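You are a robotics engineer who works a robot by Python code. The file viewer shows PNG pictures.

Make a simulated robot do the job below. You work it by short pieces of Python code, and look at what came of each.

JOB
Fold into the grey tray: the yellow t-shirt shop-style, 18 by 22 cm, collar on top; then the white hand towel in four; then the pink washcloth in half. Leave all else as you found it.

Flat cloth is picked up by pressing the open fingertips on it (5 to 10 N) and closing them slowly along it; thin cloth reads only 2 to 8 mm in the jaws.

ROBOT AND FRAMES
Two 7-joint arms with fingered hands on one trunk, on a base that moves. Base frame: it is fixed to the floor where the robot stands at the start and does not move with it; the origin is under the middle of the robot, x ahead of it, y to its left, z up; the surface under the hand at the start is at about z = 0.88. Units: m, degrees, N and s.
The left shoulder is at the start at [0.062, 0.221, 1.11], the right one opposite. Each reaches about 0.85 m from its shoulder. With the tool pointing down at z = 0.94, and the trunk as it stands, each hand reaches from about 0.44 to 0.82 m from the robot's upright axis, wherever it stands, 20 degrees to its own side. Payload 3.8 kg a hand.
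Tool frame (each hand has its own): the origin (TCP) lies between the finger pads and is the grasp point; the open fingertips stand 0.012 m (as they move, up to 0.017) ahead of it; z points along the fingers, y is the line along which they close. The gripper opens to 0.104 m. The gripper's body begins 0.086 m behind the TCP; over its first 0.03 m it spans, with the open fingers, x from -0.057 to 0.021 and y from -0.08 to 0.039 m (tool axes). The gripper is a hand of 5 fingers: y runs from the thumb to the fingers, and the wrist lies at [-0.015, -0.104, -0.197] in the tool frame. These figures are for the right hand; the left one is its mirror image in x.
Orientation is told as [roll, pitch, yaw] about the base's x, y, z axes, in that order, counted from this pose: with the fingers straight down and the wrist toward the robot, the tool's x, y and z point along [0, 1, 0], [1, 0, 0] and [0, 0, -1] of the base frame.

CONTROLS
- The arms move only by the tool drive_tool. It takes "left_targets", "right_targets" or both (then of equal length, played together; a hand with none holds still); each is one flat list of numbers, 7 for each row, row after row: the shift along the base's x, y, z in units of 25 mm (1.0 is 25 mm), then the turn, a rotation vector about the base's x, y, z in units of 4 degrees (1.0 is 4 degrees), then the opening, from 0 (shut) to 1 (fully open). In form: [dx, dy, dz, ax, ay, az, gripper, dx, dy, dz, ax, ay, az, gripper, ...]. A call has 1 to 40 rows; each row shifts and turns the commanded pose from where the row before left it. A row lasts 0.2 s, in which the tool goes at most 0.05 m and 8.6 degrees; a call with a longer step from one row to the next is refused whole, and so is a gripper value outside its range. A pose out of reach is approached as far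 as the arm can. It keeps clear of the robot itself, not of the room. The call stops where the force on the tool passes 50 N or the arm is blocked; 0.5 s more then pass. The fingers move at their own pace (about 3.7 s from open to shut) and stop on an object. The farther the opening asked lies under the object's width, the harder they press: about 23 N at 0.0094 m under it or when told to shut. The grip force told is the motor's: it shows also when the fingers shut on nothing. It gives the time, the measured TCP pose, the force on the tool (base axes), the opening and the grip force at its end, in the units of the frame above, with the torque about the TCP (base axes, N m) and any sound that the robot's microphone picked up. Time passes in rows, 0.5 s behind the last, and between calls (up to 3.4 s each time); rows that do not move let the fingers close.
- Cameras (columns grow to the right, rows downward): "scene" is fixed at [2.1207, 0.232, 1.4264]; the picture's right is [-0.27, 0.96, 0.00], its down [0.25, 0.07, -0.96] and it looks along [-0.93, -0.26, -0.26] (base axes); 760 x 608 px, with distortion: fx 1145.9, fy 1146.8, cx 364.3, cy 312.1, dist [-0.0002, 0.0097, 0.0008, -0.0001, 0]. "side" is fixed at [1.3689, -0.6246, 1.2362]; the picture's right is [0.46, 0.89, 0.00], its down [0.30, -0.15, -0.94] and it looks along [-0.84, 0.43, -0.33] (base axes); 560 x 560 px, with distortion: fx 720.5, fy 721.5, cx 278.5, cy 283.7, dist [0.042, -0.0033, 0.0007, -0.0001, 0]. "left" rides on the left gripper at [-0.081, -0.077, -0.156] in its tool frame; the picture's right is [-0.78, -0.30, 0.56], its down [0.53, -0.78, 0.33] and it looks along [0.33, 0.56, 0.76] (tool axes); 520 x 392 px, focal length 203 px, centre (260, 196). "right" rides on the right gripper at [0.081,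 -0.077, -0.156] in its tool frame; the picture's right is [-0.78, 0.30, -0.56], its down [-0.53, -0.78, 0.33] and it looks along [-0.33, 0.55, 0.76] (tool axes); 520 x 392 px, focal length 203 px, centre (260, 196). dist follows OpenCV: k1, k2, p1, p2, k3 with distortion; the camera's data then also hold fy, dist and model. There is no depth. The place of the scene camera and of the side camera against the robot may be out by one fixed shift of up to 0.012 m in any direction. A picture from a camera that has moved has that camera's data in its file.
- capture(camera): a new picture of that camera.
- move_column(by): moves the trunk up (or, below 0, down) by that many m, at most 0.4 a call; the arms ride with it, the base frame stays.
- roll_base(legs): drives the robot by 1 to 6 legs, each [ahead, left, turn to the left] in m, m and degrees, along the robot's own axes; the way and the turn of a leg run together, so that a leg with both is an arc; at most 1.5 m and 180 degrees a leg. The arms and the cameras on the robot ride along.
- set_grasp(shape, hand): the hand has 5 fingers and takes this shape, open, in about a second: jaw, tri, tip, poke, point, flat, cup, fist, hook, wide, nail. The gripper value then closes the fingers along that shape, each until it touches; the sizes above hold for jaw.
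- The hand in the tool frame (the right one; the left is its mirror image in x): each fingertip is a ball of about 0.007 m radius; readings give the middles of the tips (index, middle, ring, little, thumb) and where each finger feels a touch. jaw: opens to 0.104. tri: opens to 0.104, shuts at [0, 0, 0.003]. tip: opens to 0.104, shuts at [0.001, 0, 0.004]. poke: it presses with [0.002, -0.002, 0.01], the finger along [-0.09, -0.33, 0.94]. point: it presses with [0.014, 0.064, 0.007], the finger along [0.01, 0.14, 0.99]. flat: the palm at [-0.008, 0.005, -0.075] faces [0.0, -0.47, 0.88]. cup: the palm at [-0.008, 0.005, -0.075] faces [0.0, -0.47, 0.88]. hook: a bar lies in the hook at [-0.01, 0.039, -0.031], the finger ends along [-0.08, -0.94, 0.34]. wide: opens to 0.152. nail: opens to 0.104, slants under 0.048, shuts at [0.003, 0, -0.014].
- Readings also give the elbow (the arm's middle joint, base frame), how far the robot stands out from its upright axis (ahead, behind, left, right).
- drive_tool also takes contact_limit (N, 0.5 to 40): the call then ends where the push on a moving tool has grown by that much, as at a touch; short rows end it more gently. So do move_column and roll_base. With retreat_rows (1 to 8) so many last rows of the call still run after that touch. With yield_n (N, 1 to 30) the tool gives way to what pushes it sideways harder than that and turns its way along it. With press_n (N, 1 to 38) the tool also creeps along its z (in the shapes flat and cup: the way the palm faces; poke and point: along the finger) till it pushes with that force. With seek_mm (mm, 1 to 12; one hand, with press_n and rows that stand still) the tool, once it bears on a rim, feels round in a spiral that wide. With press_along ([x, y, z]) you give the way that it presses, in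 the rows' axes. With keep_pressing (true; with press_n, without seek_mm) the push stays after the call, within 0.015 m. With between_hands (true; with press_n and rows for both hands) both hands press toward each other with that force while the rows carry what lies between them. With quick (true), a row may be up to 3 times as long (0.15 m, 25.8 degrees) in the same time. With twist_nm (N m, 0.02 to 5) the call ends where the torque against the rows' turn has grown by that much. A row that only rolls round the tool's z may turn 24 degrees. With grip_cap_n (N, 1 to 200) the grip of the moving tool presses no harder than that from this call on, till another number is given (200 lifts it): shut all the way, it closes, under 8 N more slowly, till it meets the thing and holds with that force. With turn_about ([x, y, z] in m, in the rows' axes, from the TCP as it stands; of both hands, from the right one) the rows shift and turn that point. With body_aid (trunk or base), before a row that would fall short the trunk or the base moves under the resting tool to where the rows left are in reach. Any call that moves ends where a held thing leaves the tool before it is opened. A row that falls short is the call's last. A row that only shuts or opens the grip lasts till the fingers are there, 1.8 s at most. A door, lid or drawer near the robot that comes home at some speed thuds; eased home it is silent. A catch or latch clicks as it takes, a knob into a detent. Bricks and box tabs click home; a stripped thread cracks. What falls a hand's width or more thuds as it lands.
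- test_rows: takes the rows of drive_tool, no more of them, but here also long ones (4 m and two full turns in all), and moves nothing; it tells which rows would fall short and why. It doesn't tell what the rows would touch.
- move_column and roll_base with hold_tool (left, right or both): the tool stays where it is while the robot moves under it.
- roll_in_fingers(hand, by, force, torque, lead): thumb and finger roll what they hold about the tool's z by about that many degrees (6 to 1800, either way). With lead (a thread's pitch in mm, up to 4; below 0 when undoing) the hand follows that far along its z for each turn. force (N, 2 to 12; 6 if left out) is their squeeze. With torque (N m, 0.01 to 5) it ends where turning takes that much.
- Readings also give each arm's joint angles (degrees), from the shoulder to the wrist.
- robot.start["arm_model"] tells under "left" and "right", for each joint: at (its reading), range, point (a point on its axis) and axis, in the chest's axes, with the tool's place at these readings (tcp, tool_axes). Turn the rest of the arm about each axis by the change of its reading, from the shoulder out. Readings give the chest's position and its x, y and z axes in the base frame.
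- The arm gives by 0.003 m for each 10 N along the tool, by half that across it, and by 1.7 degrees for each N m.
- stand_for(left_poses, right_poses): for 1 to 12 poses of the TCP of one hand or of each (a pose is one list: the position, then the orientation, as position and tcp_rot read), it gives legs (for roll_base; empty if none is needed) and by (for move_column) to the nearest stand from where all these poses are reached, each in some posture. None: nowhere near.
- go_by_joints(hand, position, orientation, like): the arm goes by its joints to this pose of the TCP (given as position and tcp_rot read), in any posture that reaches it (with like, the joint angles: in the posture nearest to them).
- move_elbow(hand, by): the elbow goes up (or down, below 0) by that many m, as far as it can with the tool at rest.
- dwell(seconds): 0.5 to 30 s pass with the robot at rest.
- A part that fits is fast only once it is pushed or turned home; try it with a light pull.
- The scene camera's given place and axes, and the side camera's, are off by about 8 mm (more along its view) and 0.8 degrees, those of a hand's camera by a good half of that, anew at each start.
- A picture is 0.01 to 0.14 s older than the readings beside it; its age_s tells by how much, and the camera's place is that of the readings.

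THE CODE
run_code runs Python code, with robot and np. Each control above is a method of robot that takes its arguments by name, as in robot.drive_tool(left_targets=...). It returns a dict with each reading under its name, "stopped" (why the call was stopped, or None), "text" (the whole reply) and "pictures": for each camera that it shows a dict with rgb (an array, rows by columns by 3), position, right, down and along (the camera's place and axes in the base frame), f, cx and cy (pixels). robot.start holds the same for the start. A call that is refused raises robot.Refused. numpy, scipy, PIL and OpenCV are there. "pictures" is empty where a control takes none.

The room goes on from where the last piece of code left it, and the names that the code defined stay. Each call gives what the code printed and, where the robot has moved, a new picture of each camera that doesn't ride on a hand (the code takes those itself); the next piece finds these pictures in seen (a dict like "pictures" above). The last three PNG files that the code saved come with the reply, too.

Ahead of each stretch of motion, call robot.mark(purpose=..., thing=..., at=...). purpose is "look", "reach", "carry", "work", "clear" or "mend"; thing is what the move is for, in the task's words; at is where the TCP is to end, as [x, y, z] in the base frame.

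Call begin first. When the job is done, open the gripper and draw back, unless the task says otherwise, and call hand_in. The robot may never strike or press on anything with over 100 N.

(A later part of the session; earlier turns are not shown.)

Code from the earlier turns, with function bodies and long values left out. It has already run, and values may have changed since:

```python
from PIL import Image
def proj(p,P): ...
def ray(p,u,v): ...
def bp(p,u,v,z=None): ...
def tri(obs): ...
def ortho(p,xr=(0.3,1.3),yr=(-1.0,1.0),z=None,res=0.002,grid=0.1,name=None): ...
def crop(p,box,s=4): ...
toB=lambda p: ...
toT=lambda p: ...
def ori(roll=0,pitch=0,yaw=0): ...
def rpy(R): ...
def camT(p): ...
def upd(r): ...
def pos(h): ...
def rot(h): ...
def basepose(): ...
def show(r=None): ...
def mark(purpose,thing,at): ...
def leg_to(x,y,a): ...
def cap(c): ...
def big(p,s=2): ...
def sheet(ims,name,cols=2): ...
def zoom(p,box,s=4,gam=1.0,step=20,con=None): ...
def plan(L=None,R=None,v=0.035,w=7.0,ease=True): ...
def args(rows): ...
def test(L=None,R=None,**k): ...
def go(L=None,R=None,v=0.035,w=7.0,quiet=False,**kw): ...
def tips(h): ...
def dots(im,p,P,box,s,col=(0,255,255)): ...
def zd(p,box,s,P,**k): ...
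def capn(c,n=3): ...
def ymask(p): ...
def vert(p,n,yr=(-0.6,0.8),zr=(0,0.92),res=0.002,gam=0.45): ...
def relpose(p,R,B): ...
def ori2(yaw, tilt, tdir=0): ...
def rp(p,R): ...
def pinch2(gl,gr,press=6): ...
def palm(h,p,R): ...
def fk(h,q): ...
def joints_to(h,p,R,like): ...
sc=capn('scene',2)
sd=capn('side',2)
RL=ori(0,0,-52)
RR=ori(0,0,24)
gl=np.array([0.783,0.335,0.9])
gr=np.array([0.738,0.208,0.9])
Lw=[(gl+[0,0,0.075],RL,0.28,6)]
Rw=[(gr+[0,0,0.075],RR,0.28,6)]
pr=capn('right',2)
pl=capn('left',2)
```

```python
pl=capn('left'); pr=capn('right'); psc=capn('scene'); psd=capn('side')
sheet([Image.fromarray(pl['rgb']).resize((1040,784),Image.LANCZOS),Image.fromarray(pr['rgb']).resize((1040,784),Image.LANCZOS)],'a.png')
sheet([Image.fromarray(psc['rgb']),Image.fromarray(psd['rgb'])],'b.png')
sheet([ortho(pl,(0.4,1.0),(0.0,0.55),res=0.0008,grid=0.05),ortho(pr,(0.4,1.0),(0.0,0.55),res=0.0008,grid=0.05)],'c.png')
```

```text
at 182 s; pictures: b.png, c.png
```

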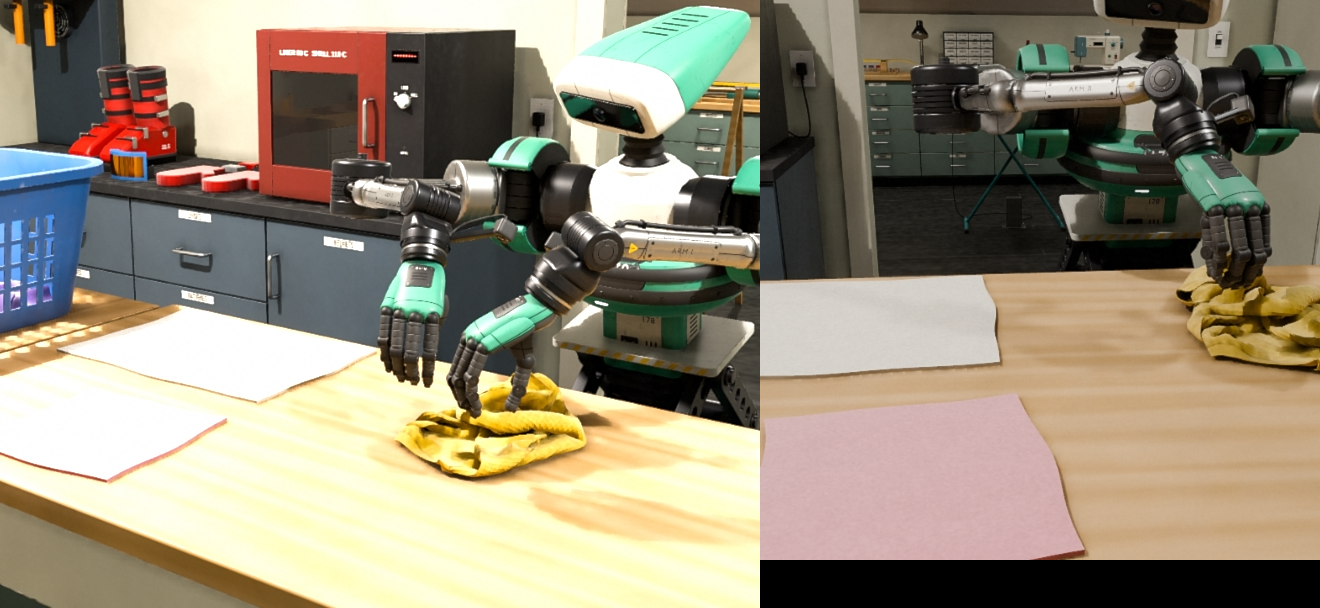

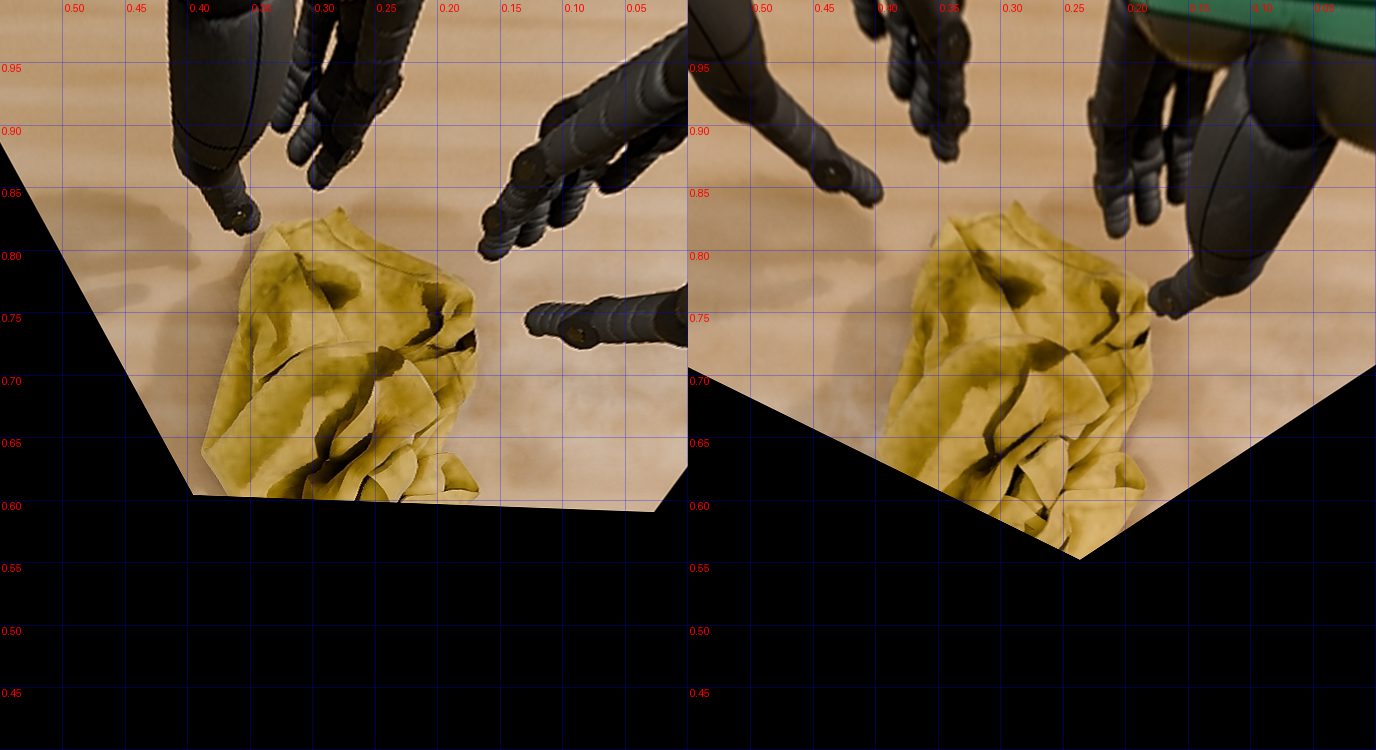

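View /workdir/runs/start0/a.png

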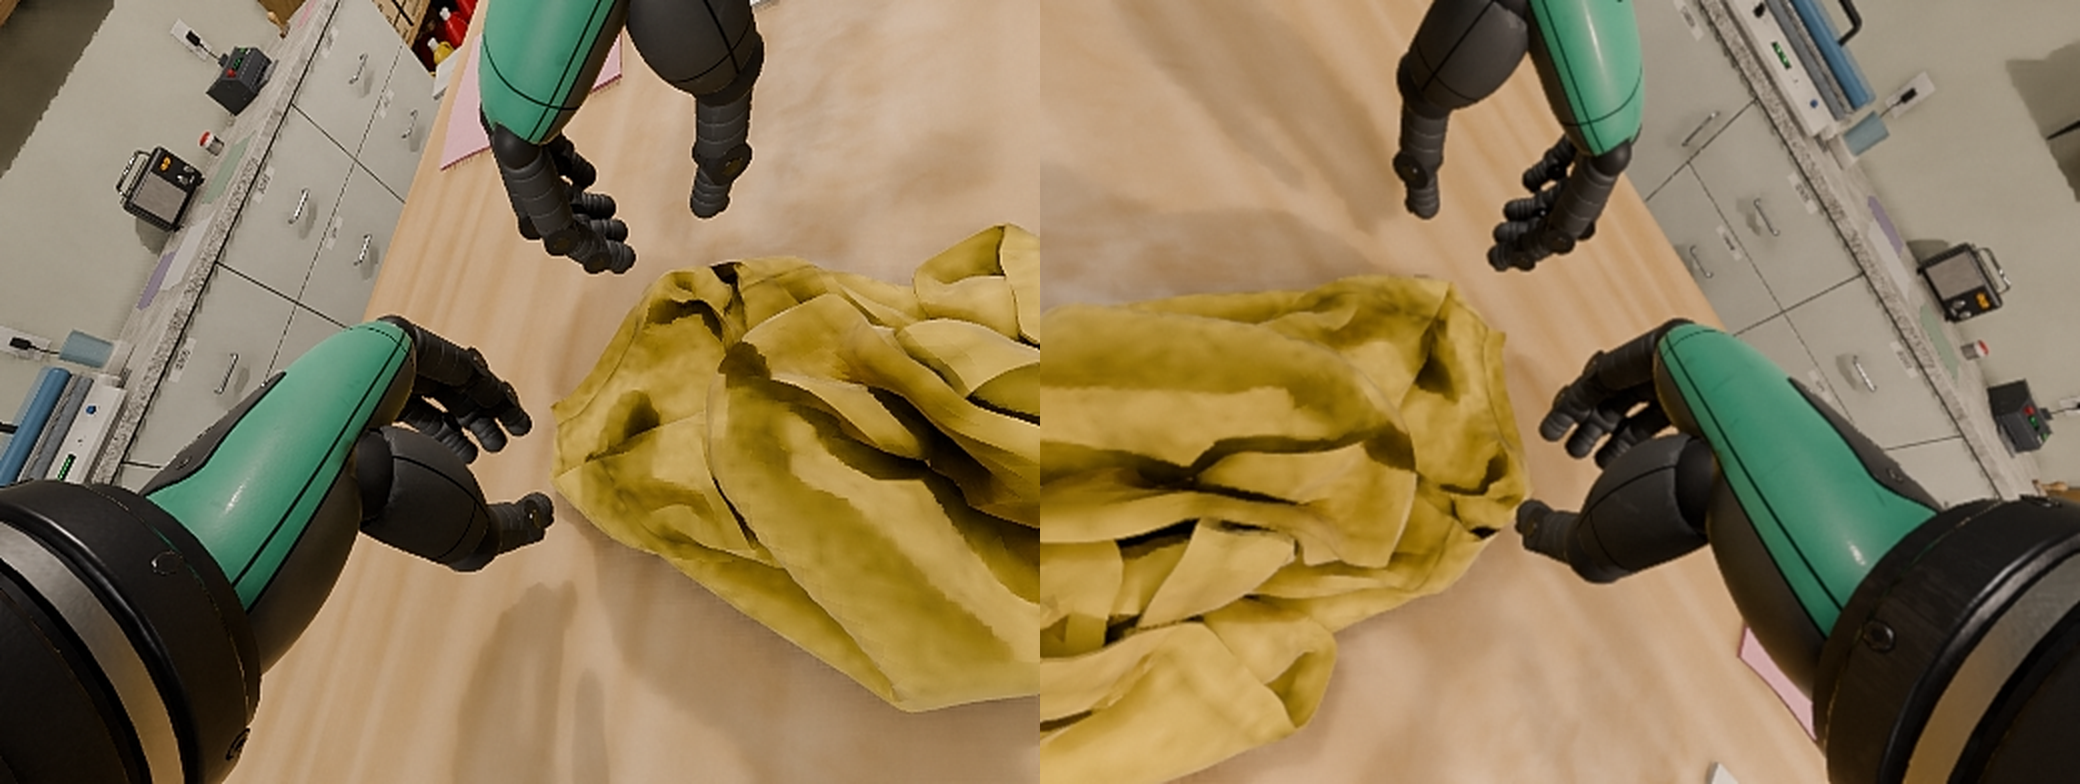

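```python
gl=np.array([0.786,0.331,0.902]); gr=np.array([0.741,0.205,0.902])
mark('mend','yellow t-shirt',gl)
r=go(L=[(gl,RL,0.28)],R=[(gr,RR,0.28)],v=0.025)
pl=capn('left'); pr=capn('right')
print(tips('left').round(3),tips('right').round(3))
sheet([zoom(pl,(160,100,400,340),4),zoom(pr,(120,100,360,340),4)],'a.png')
```

```text
t 182.7 stopped None base [0.133 0.258 0.2  ] chest [0.155 0.263 1.118]
left [0.7869 0.3307 0.9019] [  0.3   0.  -52.1] F [-0.2 -0.6  0.6] w 0.029 g 0.2 q [97.6, 30.3, -87.1, 69.5, 96.5, -54.5, -16.1] elb [0.46 0.61 1.1 ]
right [0.7412 0.2044 0.9022] [-0.   0.1 23.8] F [ 0.1 -0.1  0.9] w 0.0297 g 0.0 q [101.0, 36.6, -92.3, 93.1, 67.7, -57.8, 39.7] elb [ 0.45 -0.11  1.11]
["left joints allow a turn about the tool's z of: [40.0, -130.0]", "right joints allow a turn about the tool's z of: [130.0, -90.0]", 'stops so far: 1']
[[0.796 0.31  0.898]
 [0.809 0.32  0.897]
 [0.824 0.328 0.901]
 [0.836 0.337 0.914]
 [0.773 0.348 0.899]] [[0.759 0.219 0.898]
 [0.765 0.202 0.899]
 [0.772 0.189 0.902]
 [0.78  0.175 0.914]
 [0.721 0.196 0.899]]
at 183 s; pictures: scene, side, a.png
```

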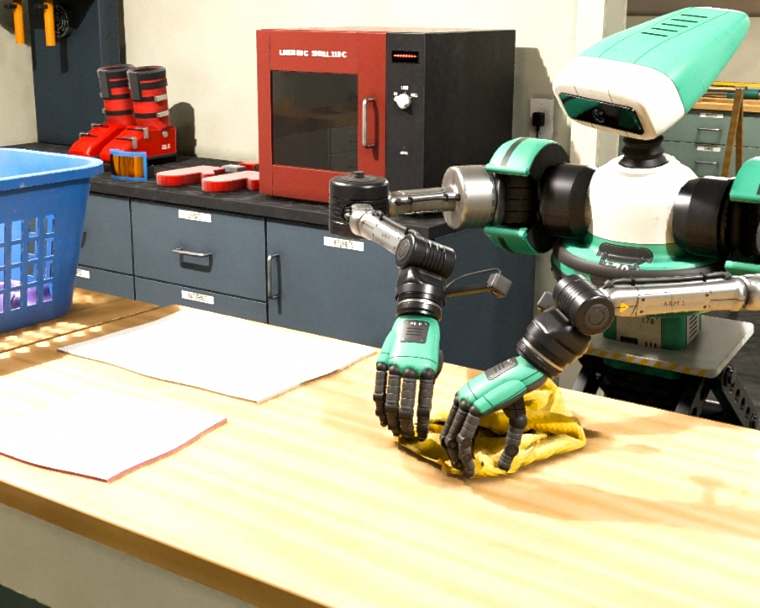

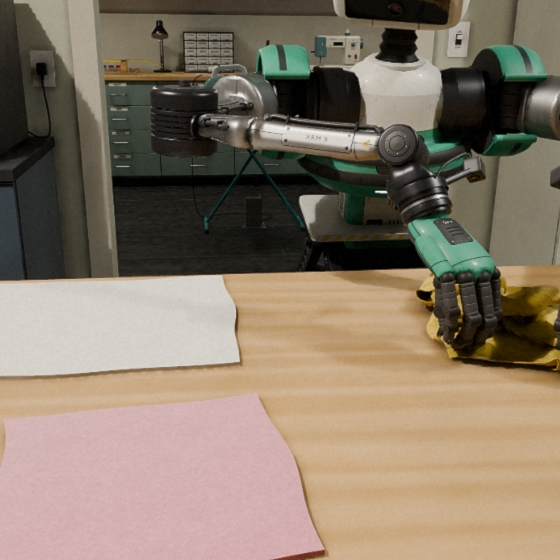

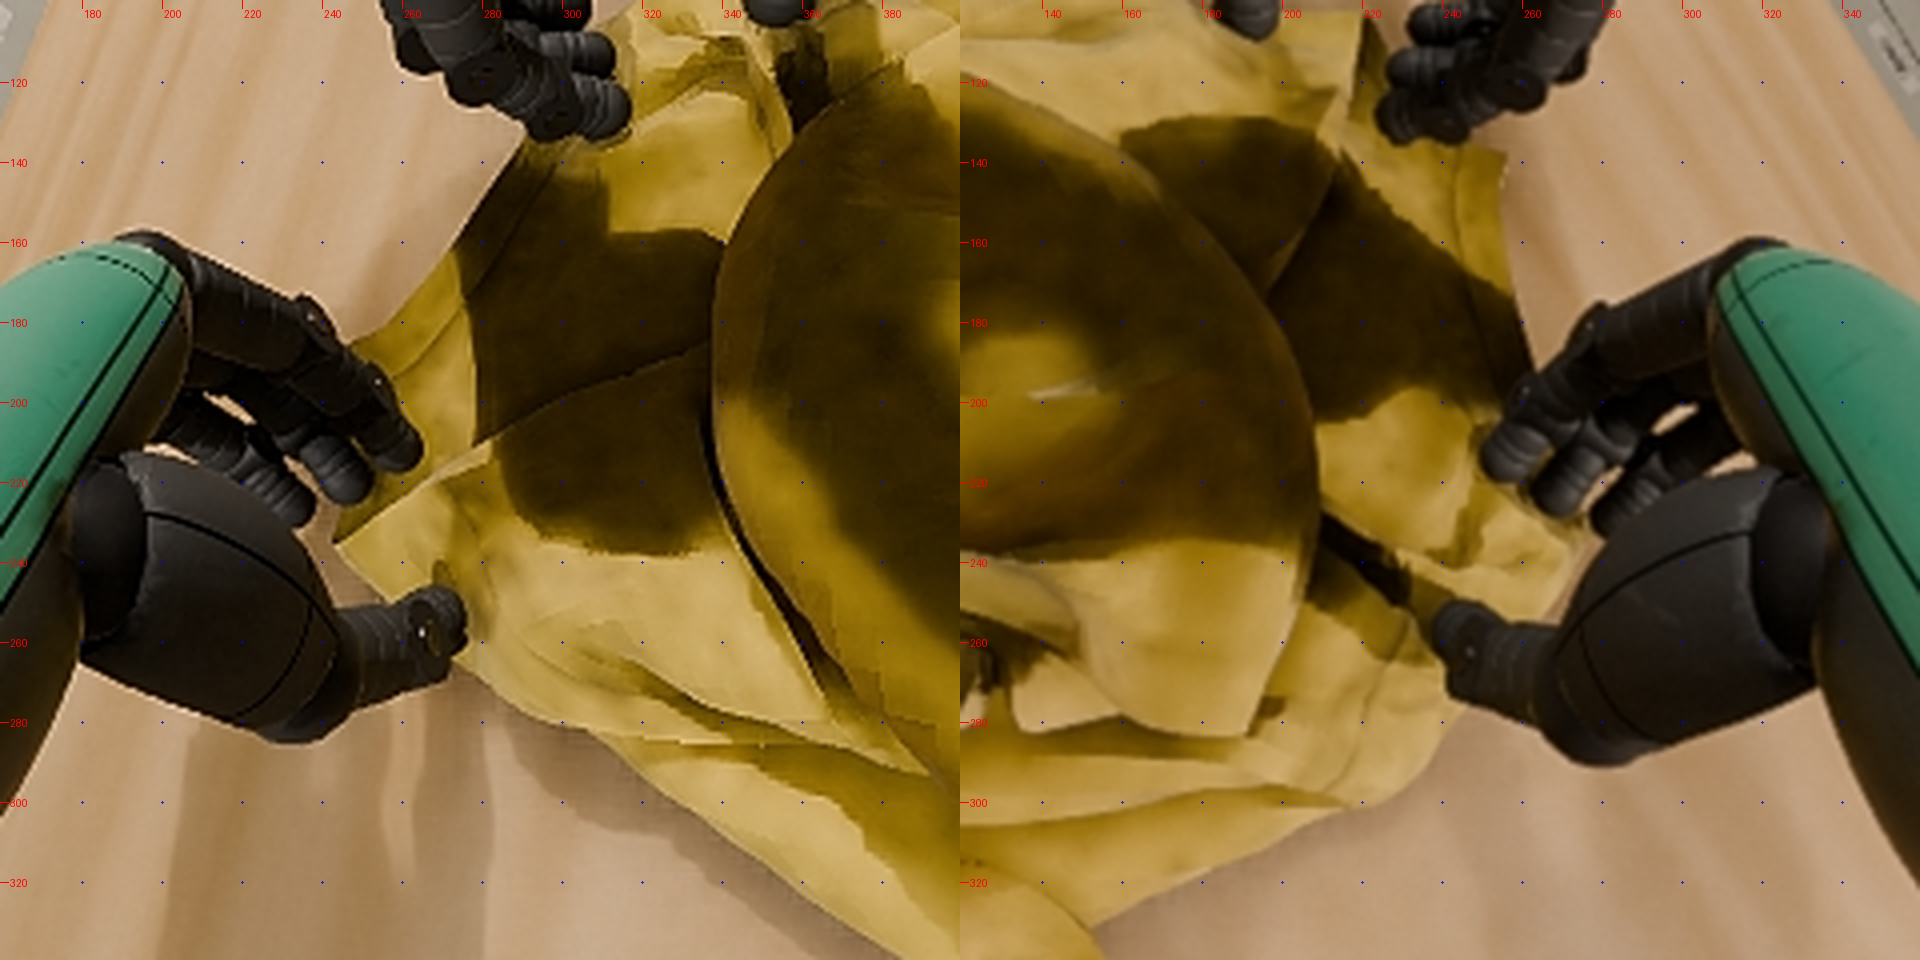

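```python
r=pinch2(0.28,0.28)
r=go(L=[((0.765,0.335,0.97),ori2(-46,5,-20),0)],R=[((0.735,0.202,0.97),ori2(30,5,20),0)],v=0.03)
pl=capn('left'); pr=capn('right')
sheet([Image.fromarray(pl['rgb']).resize((1040,784),Image.LANCZOS),Image.fromarray(pr['rgb']).resize((1040,784),Image.LANCZOS)],'a.png')
```

```text
t 186.3 stopped None base [0.133 0.258 0.2  ] chest [0.153 0.263 1.117]
left [0.786  0.3295 0.898 ] [  0.2  -0.5 -52.2] F [-1.  -1.6  7. ] w 0.0038 g 22.8 q [96.9, 30.3, -86.9, 69.5, 96.3, -53.7, -16.3] elb [0.46 0.61 1.1 ]
right [0.7411 0.2056 0.8969] [ 0.  -0.2 23.9] F [0.6 0.6 6.4] w 0.0059 g 22.8 q [100.3, 36.4, -92.4, 92.9, 66.8, -57.1, 40.0] elb [ 0.45 -0.11  1.11]
['left_mean force: [-0.4, -0.86, 4.9]', 'right_mean force: [0.31, -0.24, 4.41]', "left joints allow a turn about the tool's z of: [40.0, -130.0]", "right joints allow a turn about the tool's z of: [130.0, -90.0]", 'stops so far: 1']
t 187.4 stopped None base [0.133 0.258 0.2  ] chest [0.155 0.263 1.117]
left [0.7661 0.3366 0.9657] [  2.1  -4.  -46. ] F [ 0.1 -1.1  0.4] w 0.0038 g 23.0 q [102.8, 38.0, -85.7, 83.9, 89.1, -54.8, -0.1] elb [0.44 0.64 1.12]
right [0.7346 0.2013 0.9667] [-0.9 -4.6 30. ] F [-0.   0.3 -0.4] w 0.0049 g 23.1 q [104.1, 40.9, -87.1, 97.7, 71.8, -58.5, 32.1] elb [ 0.43 -0.13  1.13]
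["left joints allow a turn about the tool's z of: [70.0, -150.0]", "right joints allow a turn about the tool's z of: [140.0, -100.0]", 'stops so far: 1']
at 188 s; pictures: scene, side
```

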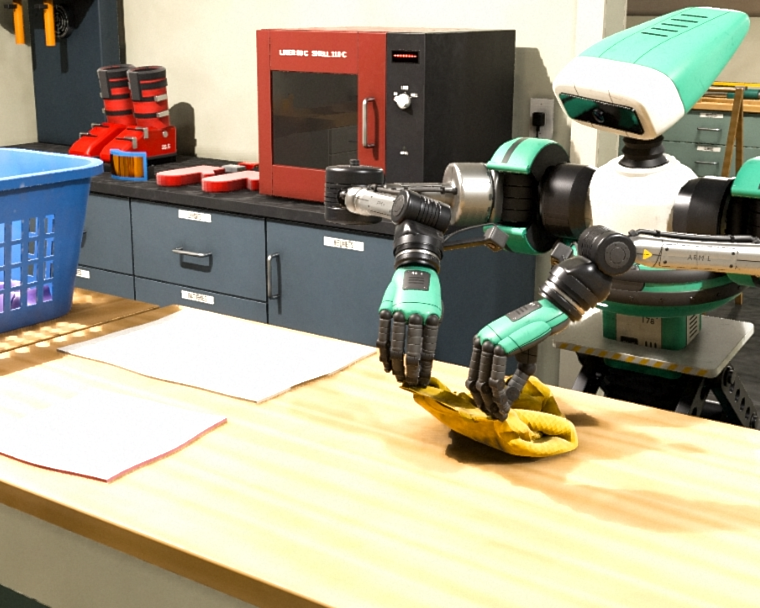

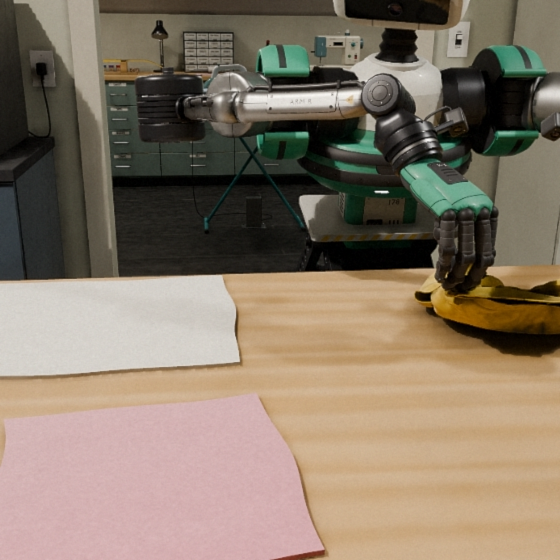

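View /workdir/runs/start0/a.png

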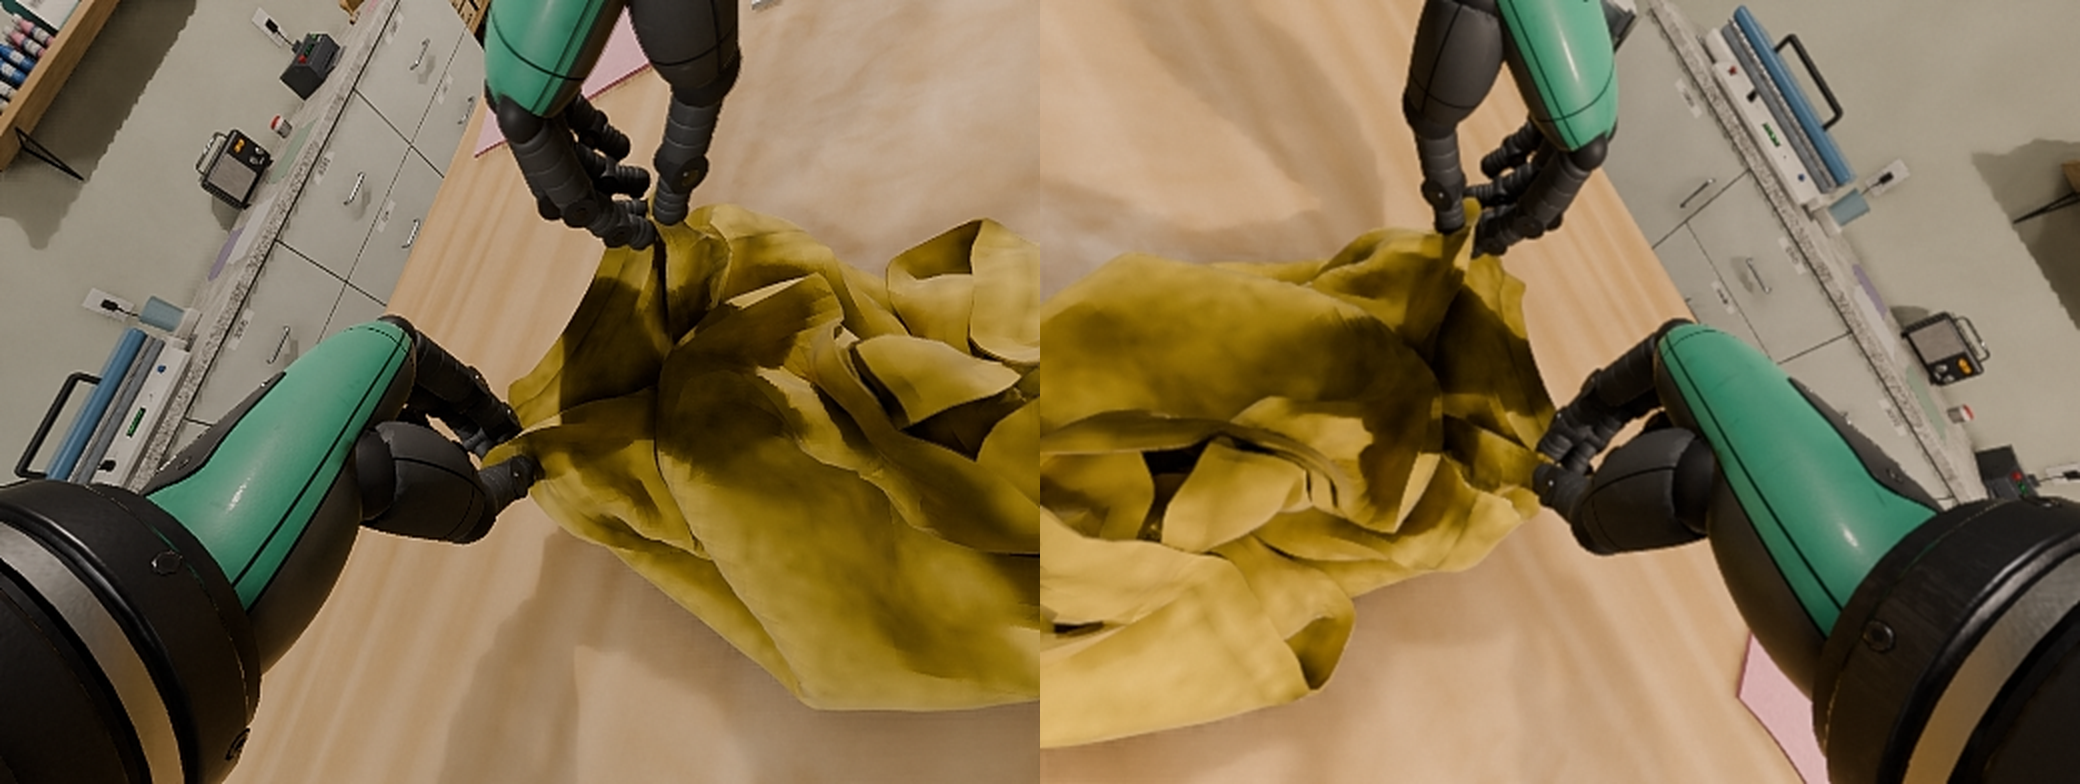

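```python
mark('mend','yellow t-shirt',(0.66,0.335,1.33))
r=go(L=[((0.66,0.337,1.33),ori2(-38,20,-20),0)],R=[((0.66,0.199,1.33),ori2(38,20,20),0)],v=0.04)
pl=capn('left'); pr=capn('right'); psc=capn('scene'); psd=capn('side')
sheet([Image.fromarray(pl['rgb']).resize((1040,784),Image.LANCZOS),Image.fromarray(pr['rgb']).resize((1040,784),Image.LANCZOS)],'a.png')
zoom(psc,(380,60,680,480),2.5).save('b.png')
```

```text
t 191.1 stopped None base [0.133 0.258 0.2  ] chest [0.155 0.263 1.118]
left [0.6597 0.3378 1.3296] [  6.5 -18.9 -38.8] F [ 0.1 -1.4 -0.5] w 0.0038 g 22.8 q [136.5, 37.3, -72.7, 83.5, 96.2, -77.7, 15.6] elb [0.39 0.64 1.26]
right [0.661  0.1987 1.3293] [ -6.5 -18.9  39.4] F [-0.1  0.3 -0.5] w 0.0021 g 23.5 q [133.7, 35.2, -68.8, 82.9, 93.4, -79.4, 16.0] elb [ 0.4  -0.1   1.26]
["left joints allow a turn about the tool's z of: [80.0, -120.0]", "right joints allow a turn about the tool's z of: [120.0, -70.0]", 'stops so far: 1']
at 192 s; pictures: scene, side, b.png
```

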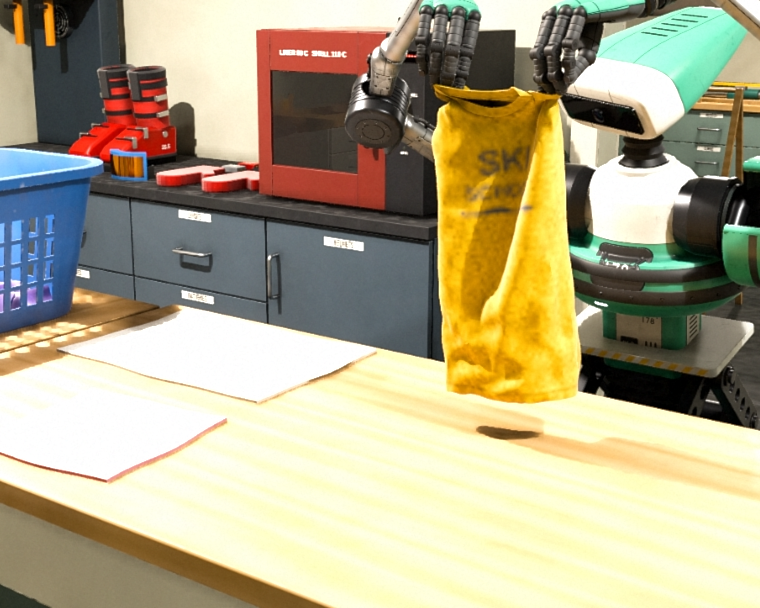

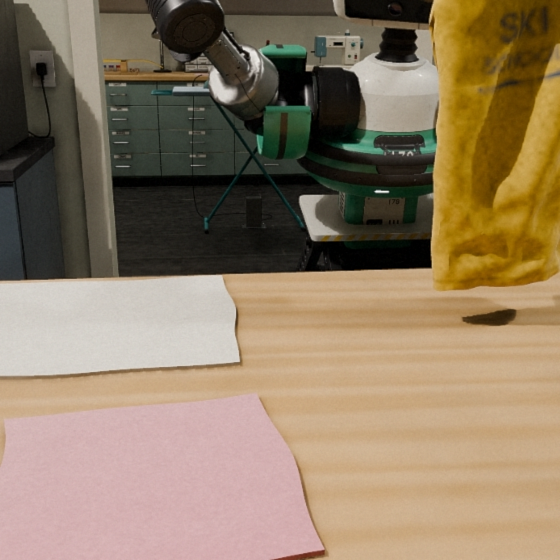

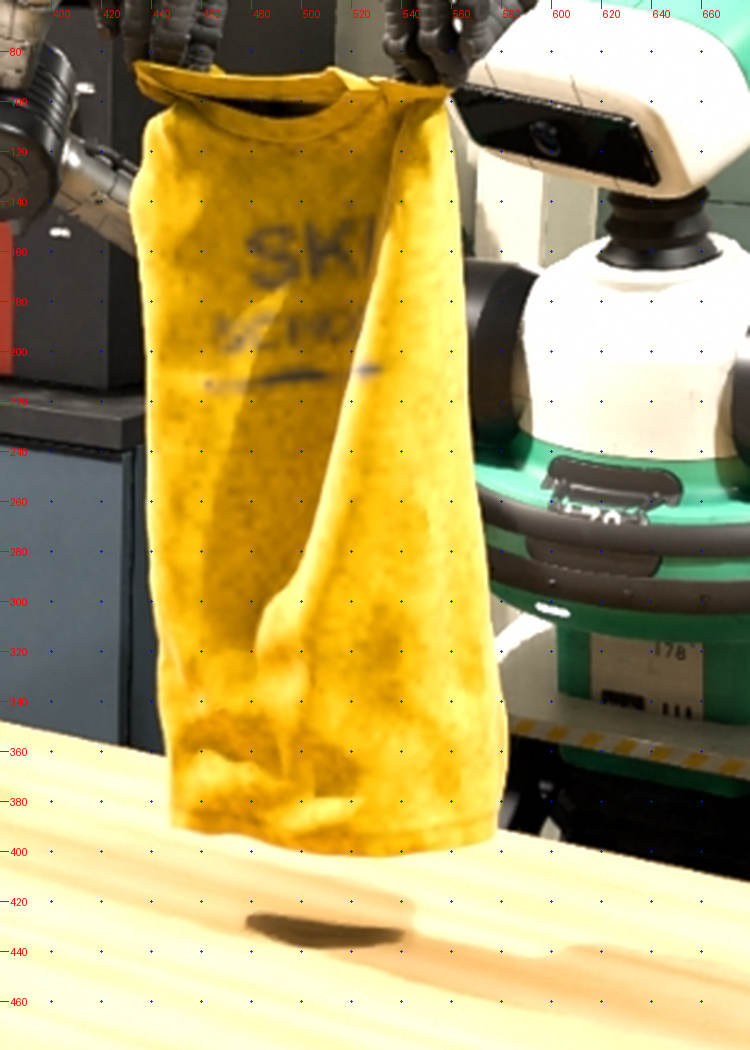

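View /workdir/runs/start0/a.png

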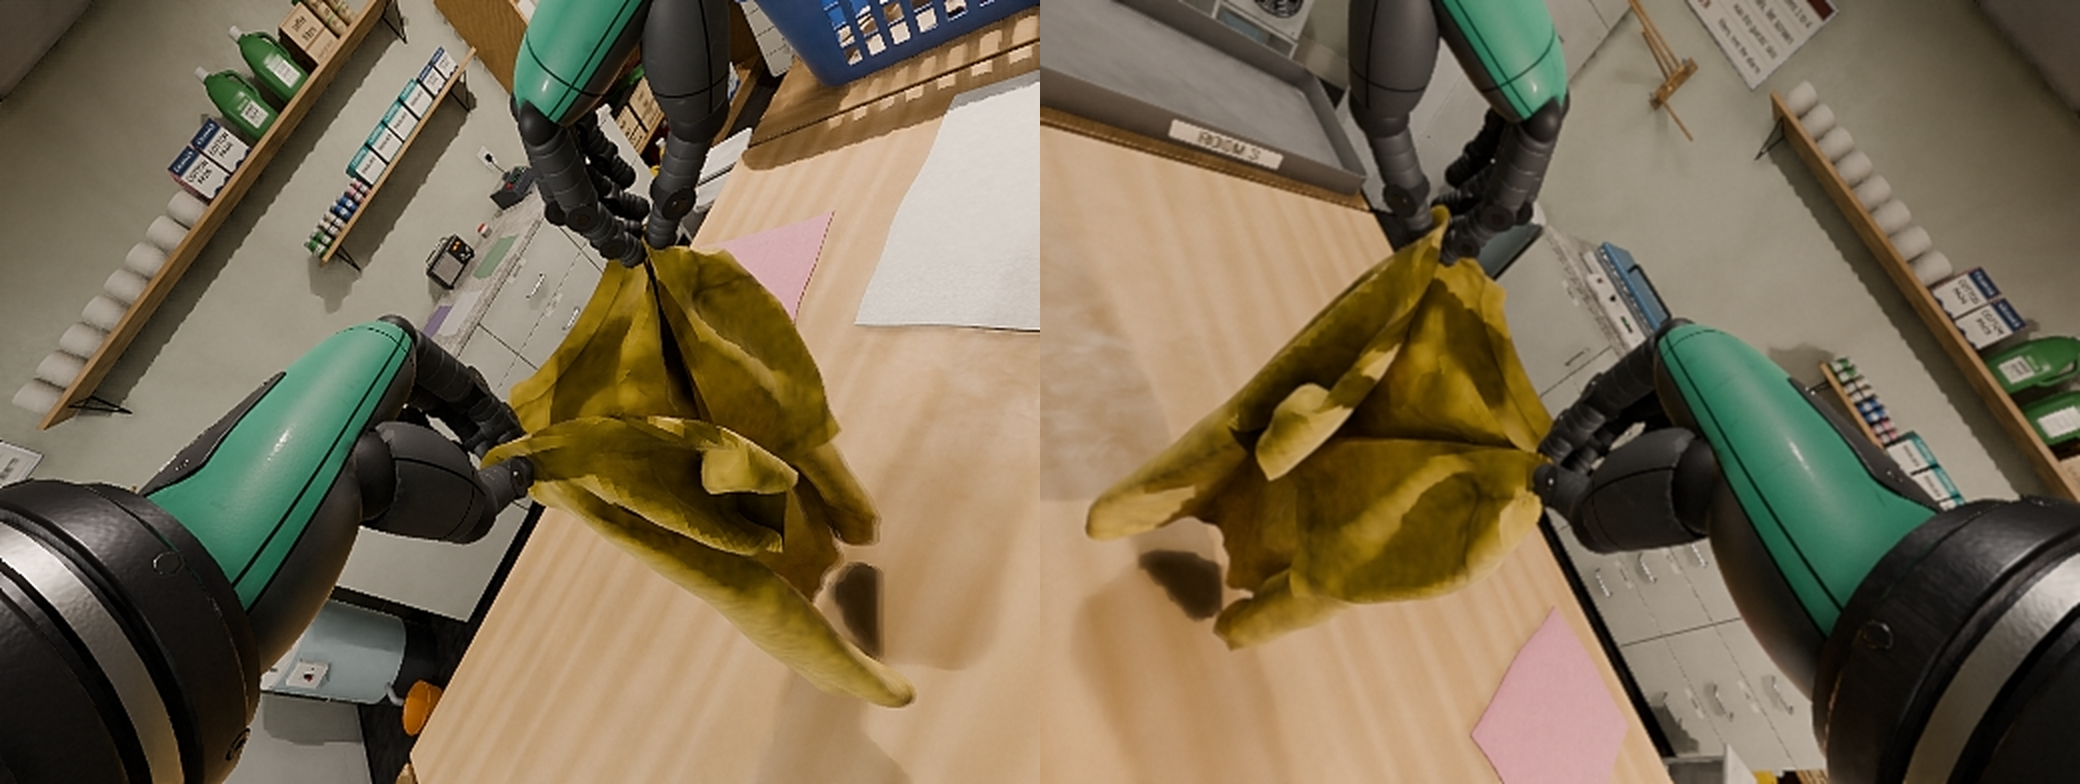

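```python
HL,HR,HSC,HSD=pl,pr,psc,psd
sheet([zoom(pl,(240,100,480,380),4,gam=0.7),zoom(pr,(0,80,280,360),4,gam=0.7)],'a.png')
print('left flap end',tri([(pl,455,347),(pr,26,266)]))
print('right flap end',tri([(pl,439,267),(pr,94,322)]))
print('left sleeve',tri([(pl,352,243),(pr,112,216)]),tri([(pl,398,242),(pr,114,239)]))
for u,v in [(448,390),(480,393),(500,400),(530,402),(578,396)]:
    print(u,v,[bp(psc,u,v,z).round(3) for z in (0.92,0.93,0.94)])
```

```text
left flap end (array([0.5781, 0.3341, 0.9864]), [0.0018865799718667286, 0.001886579971866533])
right flap end (array([0.6483, 0.2125, 0.9066]), [0.0025003177305551617, 0.0025003177305550736])
left sleeve (array([0.6177, 0.2927, 1.2312]), [0.015987578816525835, 0.015987578816525707]) (array([0.6063, 0.2706, 1.2047]), [0.0007193237438695732, 0.0007193237438697001])
448 390 [array([0.636, 0.185, 0.92 ]), array([0.661, 0.2  , 0.93 ]), array([0.686, 0.215, 0.94 ])]
480 393 [array([0.621, 0.226, 0.92 ]), array([0.646, 0.241, 0.93 ]), array([0.672, 0.255, 0.94 ])]
500 400 [array([0.63 , 0.262, 0.92 ]), array([0.655, 0.276, 0.93 ]), array([0.68, 0.29, 0.94])]
530 402 [array([0.613, 0.298, 0.92 ]), array([0.639, 0.311, 0.93 ]), array([0.664, 0.324, 0.94 ])]
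578 396 [array([0.554, 0.338, 0.92 ]), array([0.58 , 0.351, 0.93 ]), array([0.607, 0.363, 0.94 ])]
at 192 s; pictures: none, as the robot has not moved
```

View /workdir/runs/start0/a.png

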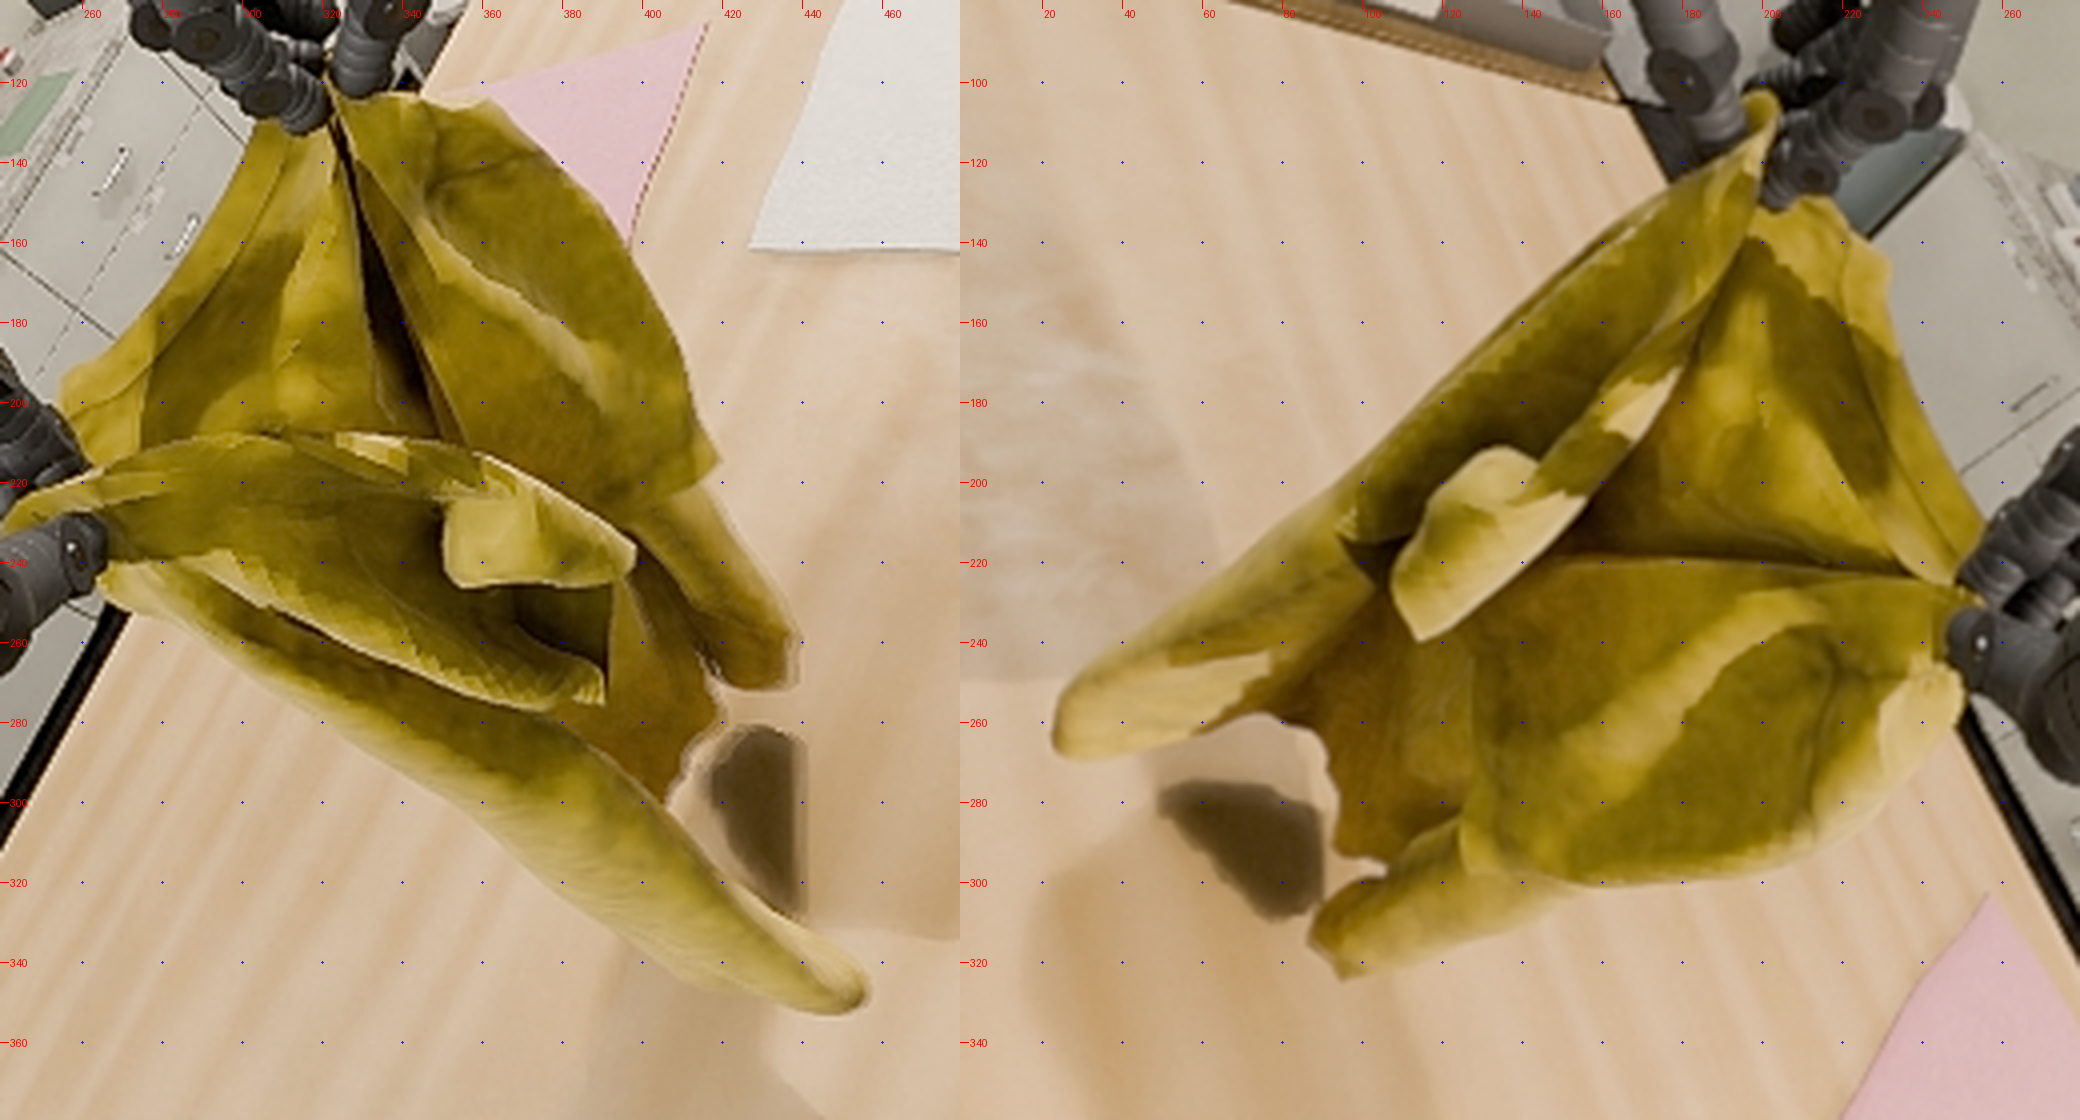

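```python
print([l for l in r['text'].split('\n') if l.startswith('stands') or l.startswith('robot x')])
B=(0.0,0.258,0.0)
def pair(n,z,tilt=0,yaw=38,tc=0.268,hw=0.069,g=0):
    return ((n,tc+hw,z),ori2(-yaw,tilt,-20),g),((n,tc-hw,z),ori2(yaw,tilt,20),g)
path=[pair(0.527,1.33,20),pair(0.415,1.31,12),pair(0.415,1.0,0),pair(0.5,0.945,0),pair(0.71,0.925,5)]
test(L=[relpose(a[0],a[1],B)+(0,) for a,b in path],R=[relpose(b[0],b[1],B)+(0,) for a,b in path],v=0.045)
```

```text
['robot x, y, heading: [0.2152, 0.1947, -20.4]', 'stands out: [0.58, 0.36, 0.45, 0.44]']
19 rows: every row is in reach
left fingertips at the last pose, as now bent (base frame): [[0.912, 0.01, 0.921], [0.922, 0.02, 0.922], [0.934, 0.032, 0.924], [0.947, 0.038, 0.938], [0.908, 0.024, 0.923]]
right fingertips at the last pose, as now bent (base frame): [[0.87, -0.102, 0.922], [0.872, -0.116, 0.922], [0.871, -0.132, 0.926], [0.876, -0.147, 0.939], [0.856, -0.11, 0.924]]
at 193 s; pictures: scene, side
```

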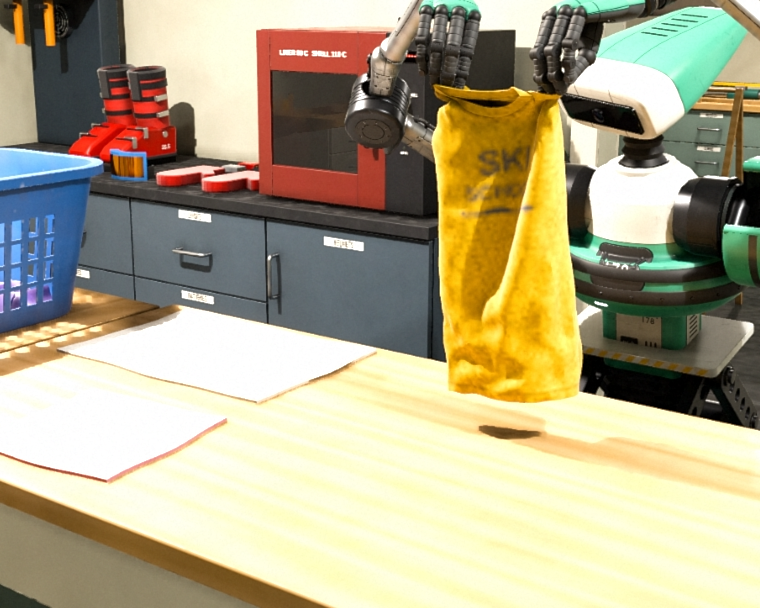

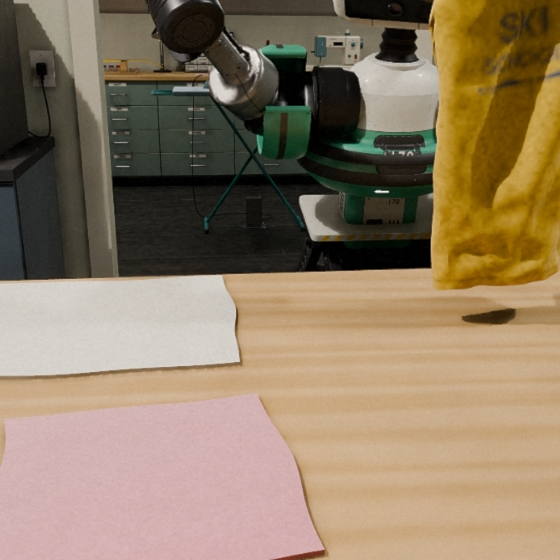

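```python
mark('mend','yellow t-shirt',(0.62,0.337,0.935))
upd(robot.roll_base(legs=[leg_to(0.0,0.258,0.0)])); show()
path=[pair(0.415,1.31,12),pair(0.415,1.05,2),pair(0.44,0.985,0),pair(0.5,0.945,0),pair(0.58,0.935,0)]
r=go(L=[a for a,b in path],R=[b for a,b in path],v=0.035)
pl=capn('left'); pr=capn('right'); psc=capn('scene')
sheet([Image.fromarray(pl['rgb']).resize((1040,784),Image.LANCZOS),Image.fromarray(pr['rgb']).resize((1040,784),Image.LANCZOS)],'a.png')
```

```text
t 194.2 stopped None base [ 0.001  0.265 -0.3  ] chest [0.028 0.263 1.118]
left [0.5343 0.335  1.3273] [  6.4 -18.7 -39.1] F [ 1.  -1.5 -1. ] w 0.0038 g 22.8 q [136.5, 37.3, -72.7, 83.5, 96.2, -77.7, 15.5] elb [0.26 0.64 1.26]
right [0.5345 0.1959 1.3272] [ -6.4 -18.8  39. ] F [ 0.7  0.3 -0.5] w 0.0018 g 22.9 q [133.8, 35.2, -68.8, 82.9, 93.4, -79.4, 16.1] elb [ 0.27 -0.11  1.26]
t 198.8 stopped None base [ 0.001  0.265 -0.3  ] chest [0.025 0.263 1.117]
left [0.5765 0.3376 0.9363] [ -0.1   0.  -38.2] F [ 0.1 -1.  -0.1] w 0.0038 g 22.6 q [106.2, 44.8, -93.1, 100.2, 81.6, -55.1, 21.2] elb [0.29 0.67 1.13]
right [0.5757 0.1994 0.9366] [-0.1  0.  38. ] F [-0.2  0.5 -0.1] w 0.0018 g 23.2 q [102.5, 42.4, -88.4, 99.5, 78.5, -57.8, 22.4] elb [ 0.3  -0.13  1.12]
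["left joints allow a turn about the tool's z of: [110.0, -170.0]", "right joints allow a turn about the tool's z of: [160.0, -110.0]", 'stops so far: 1']
at 200 s; pictures: scene, side
```

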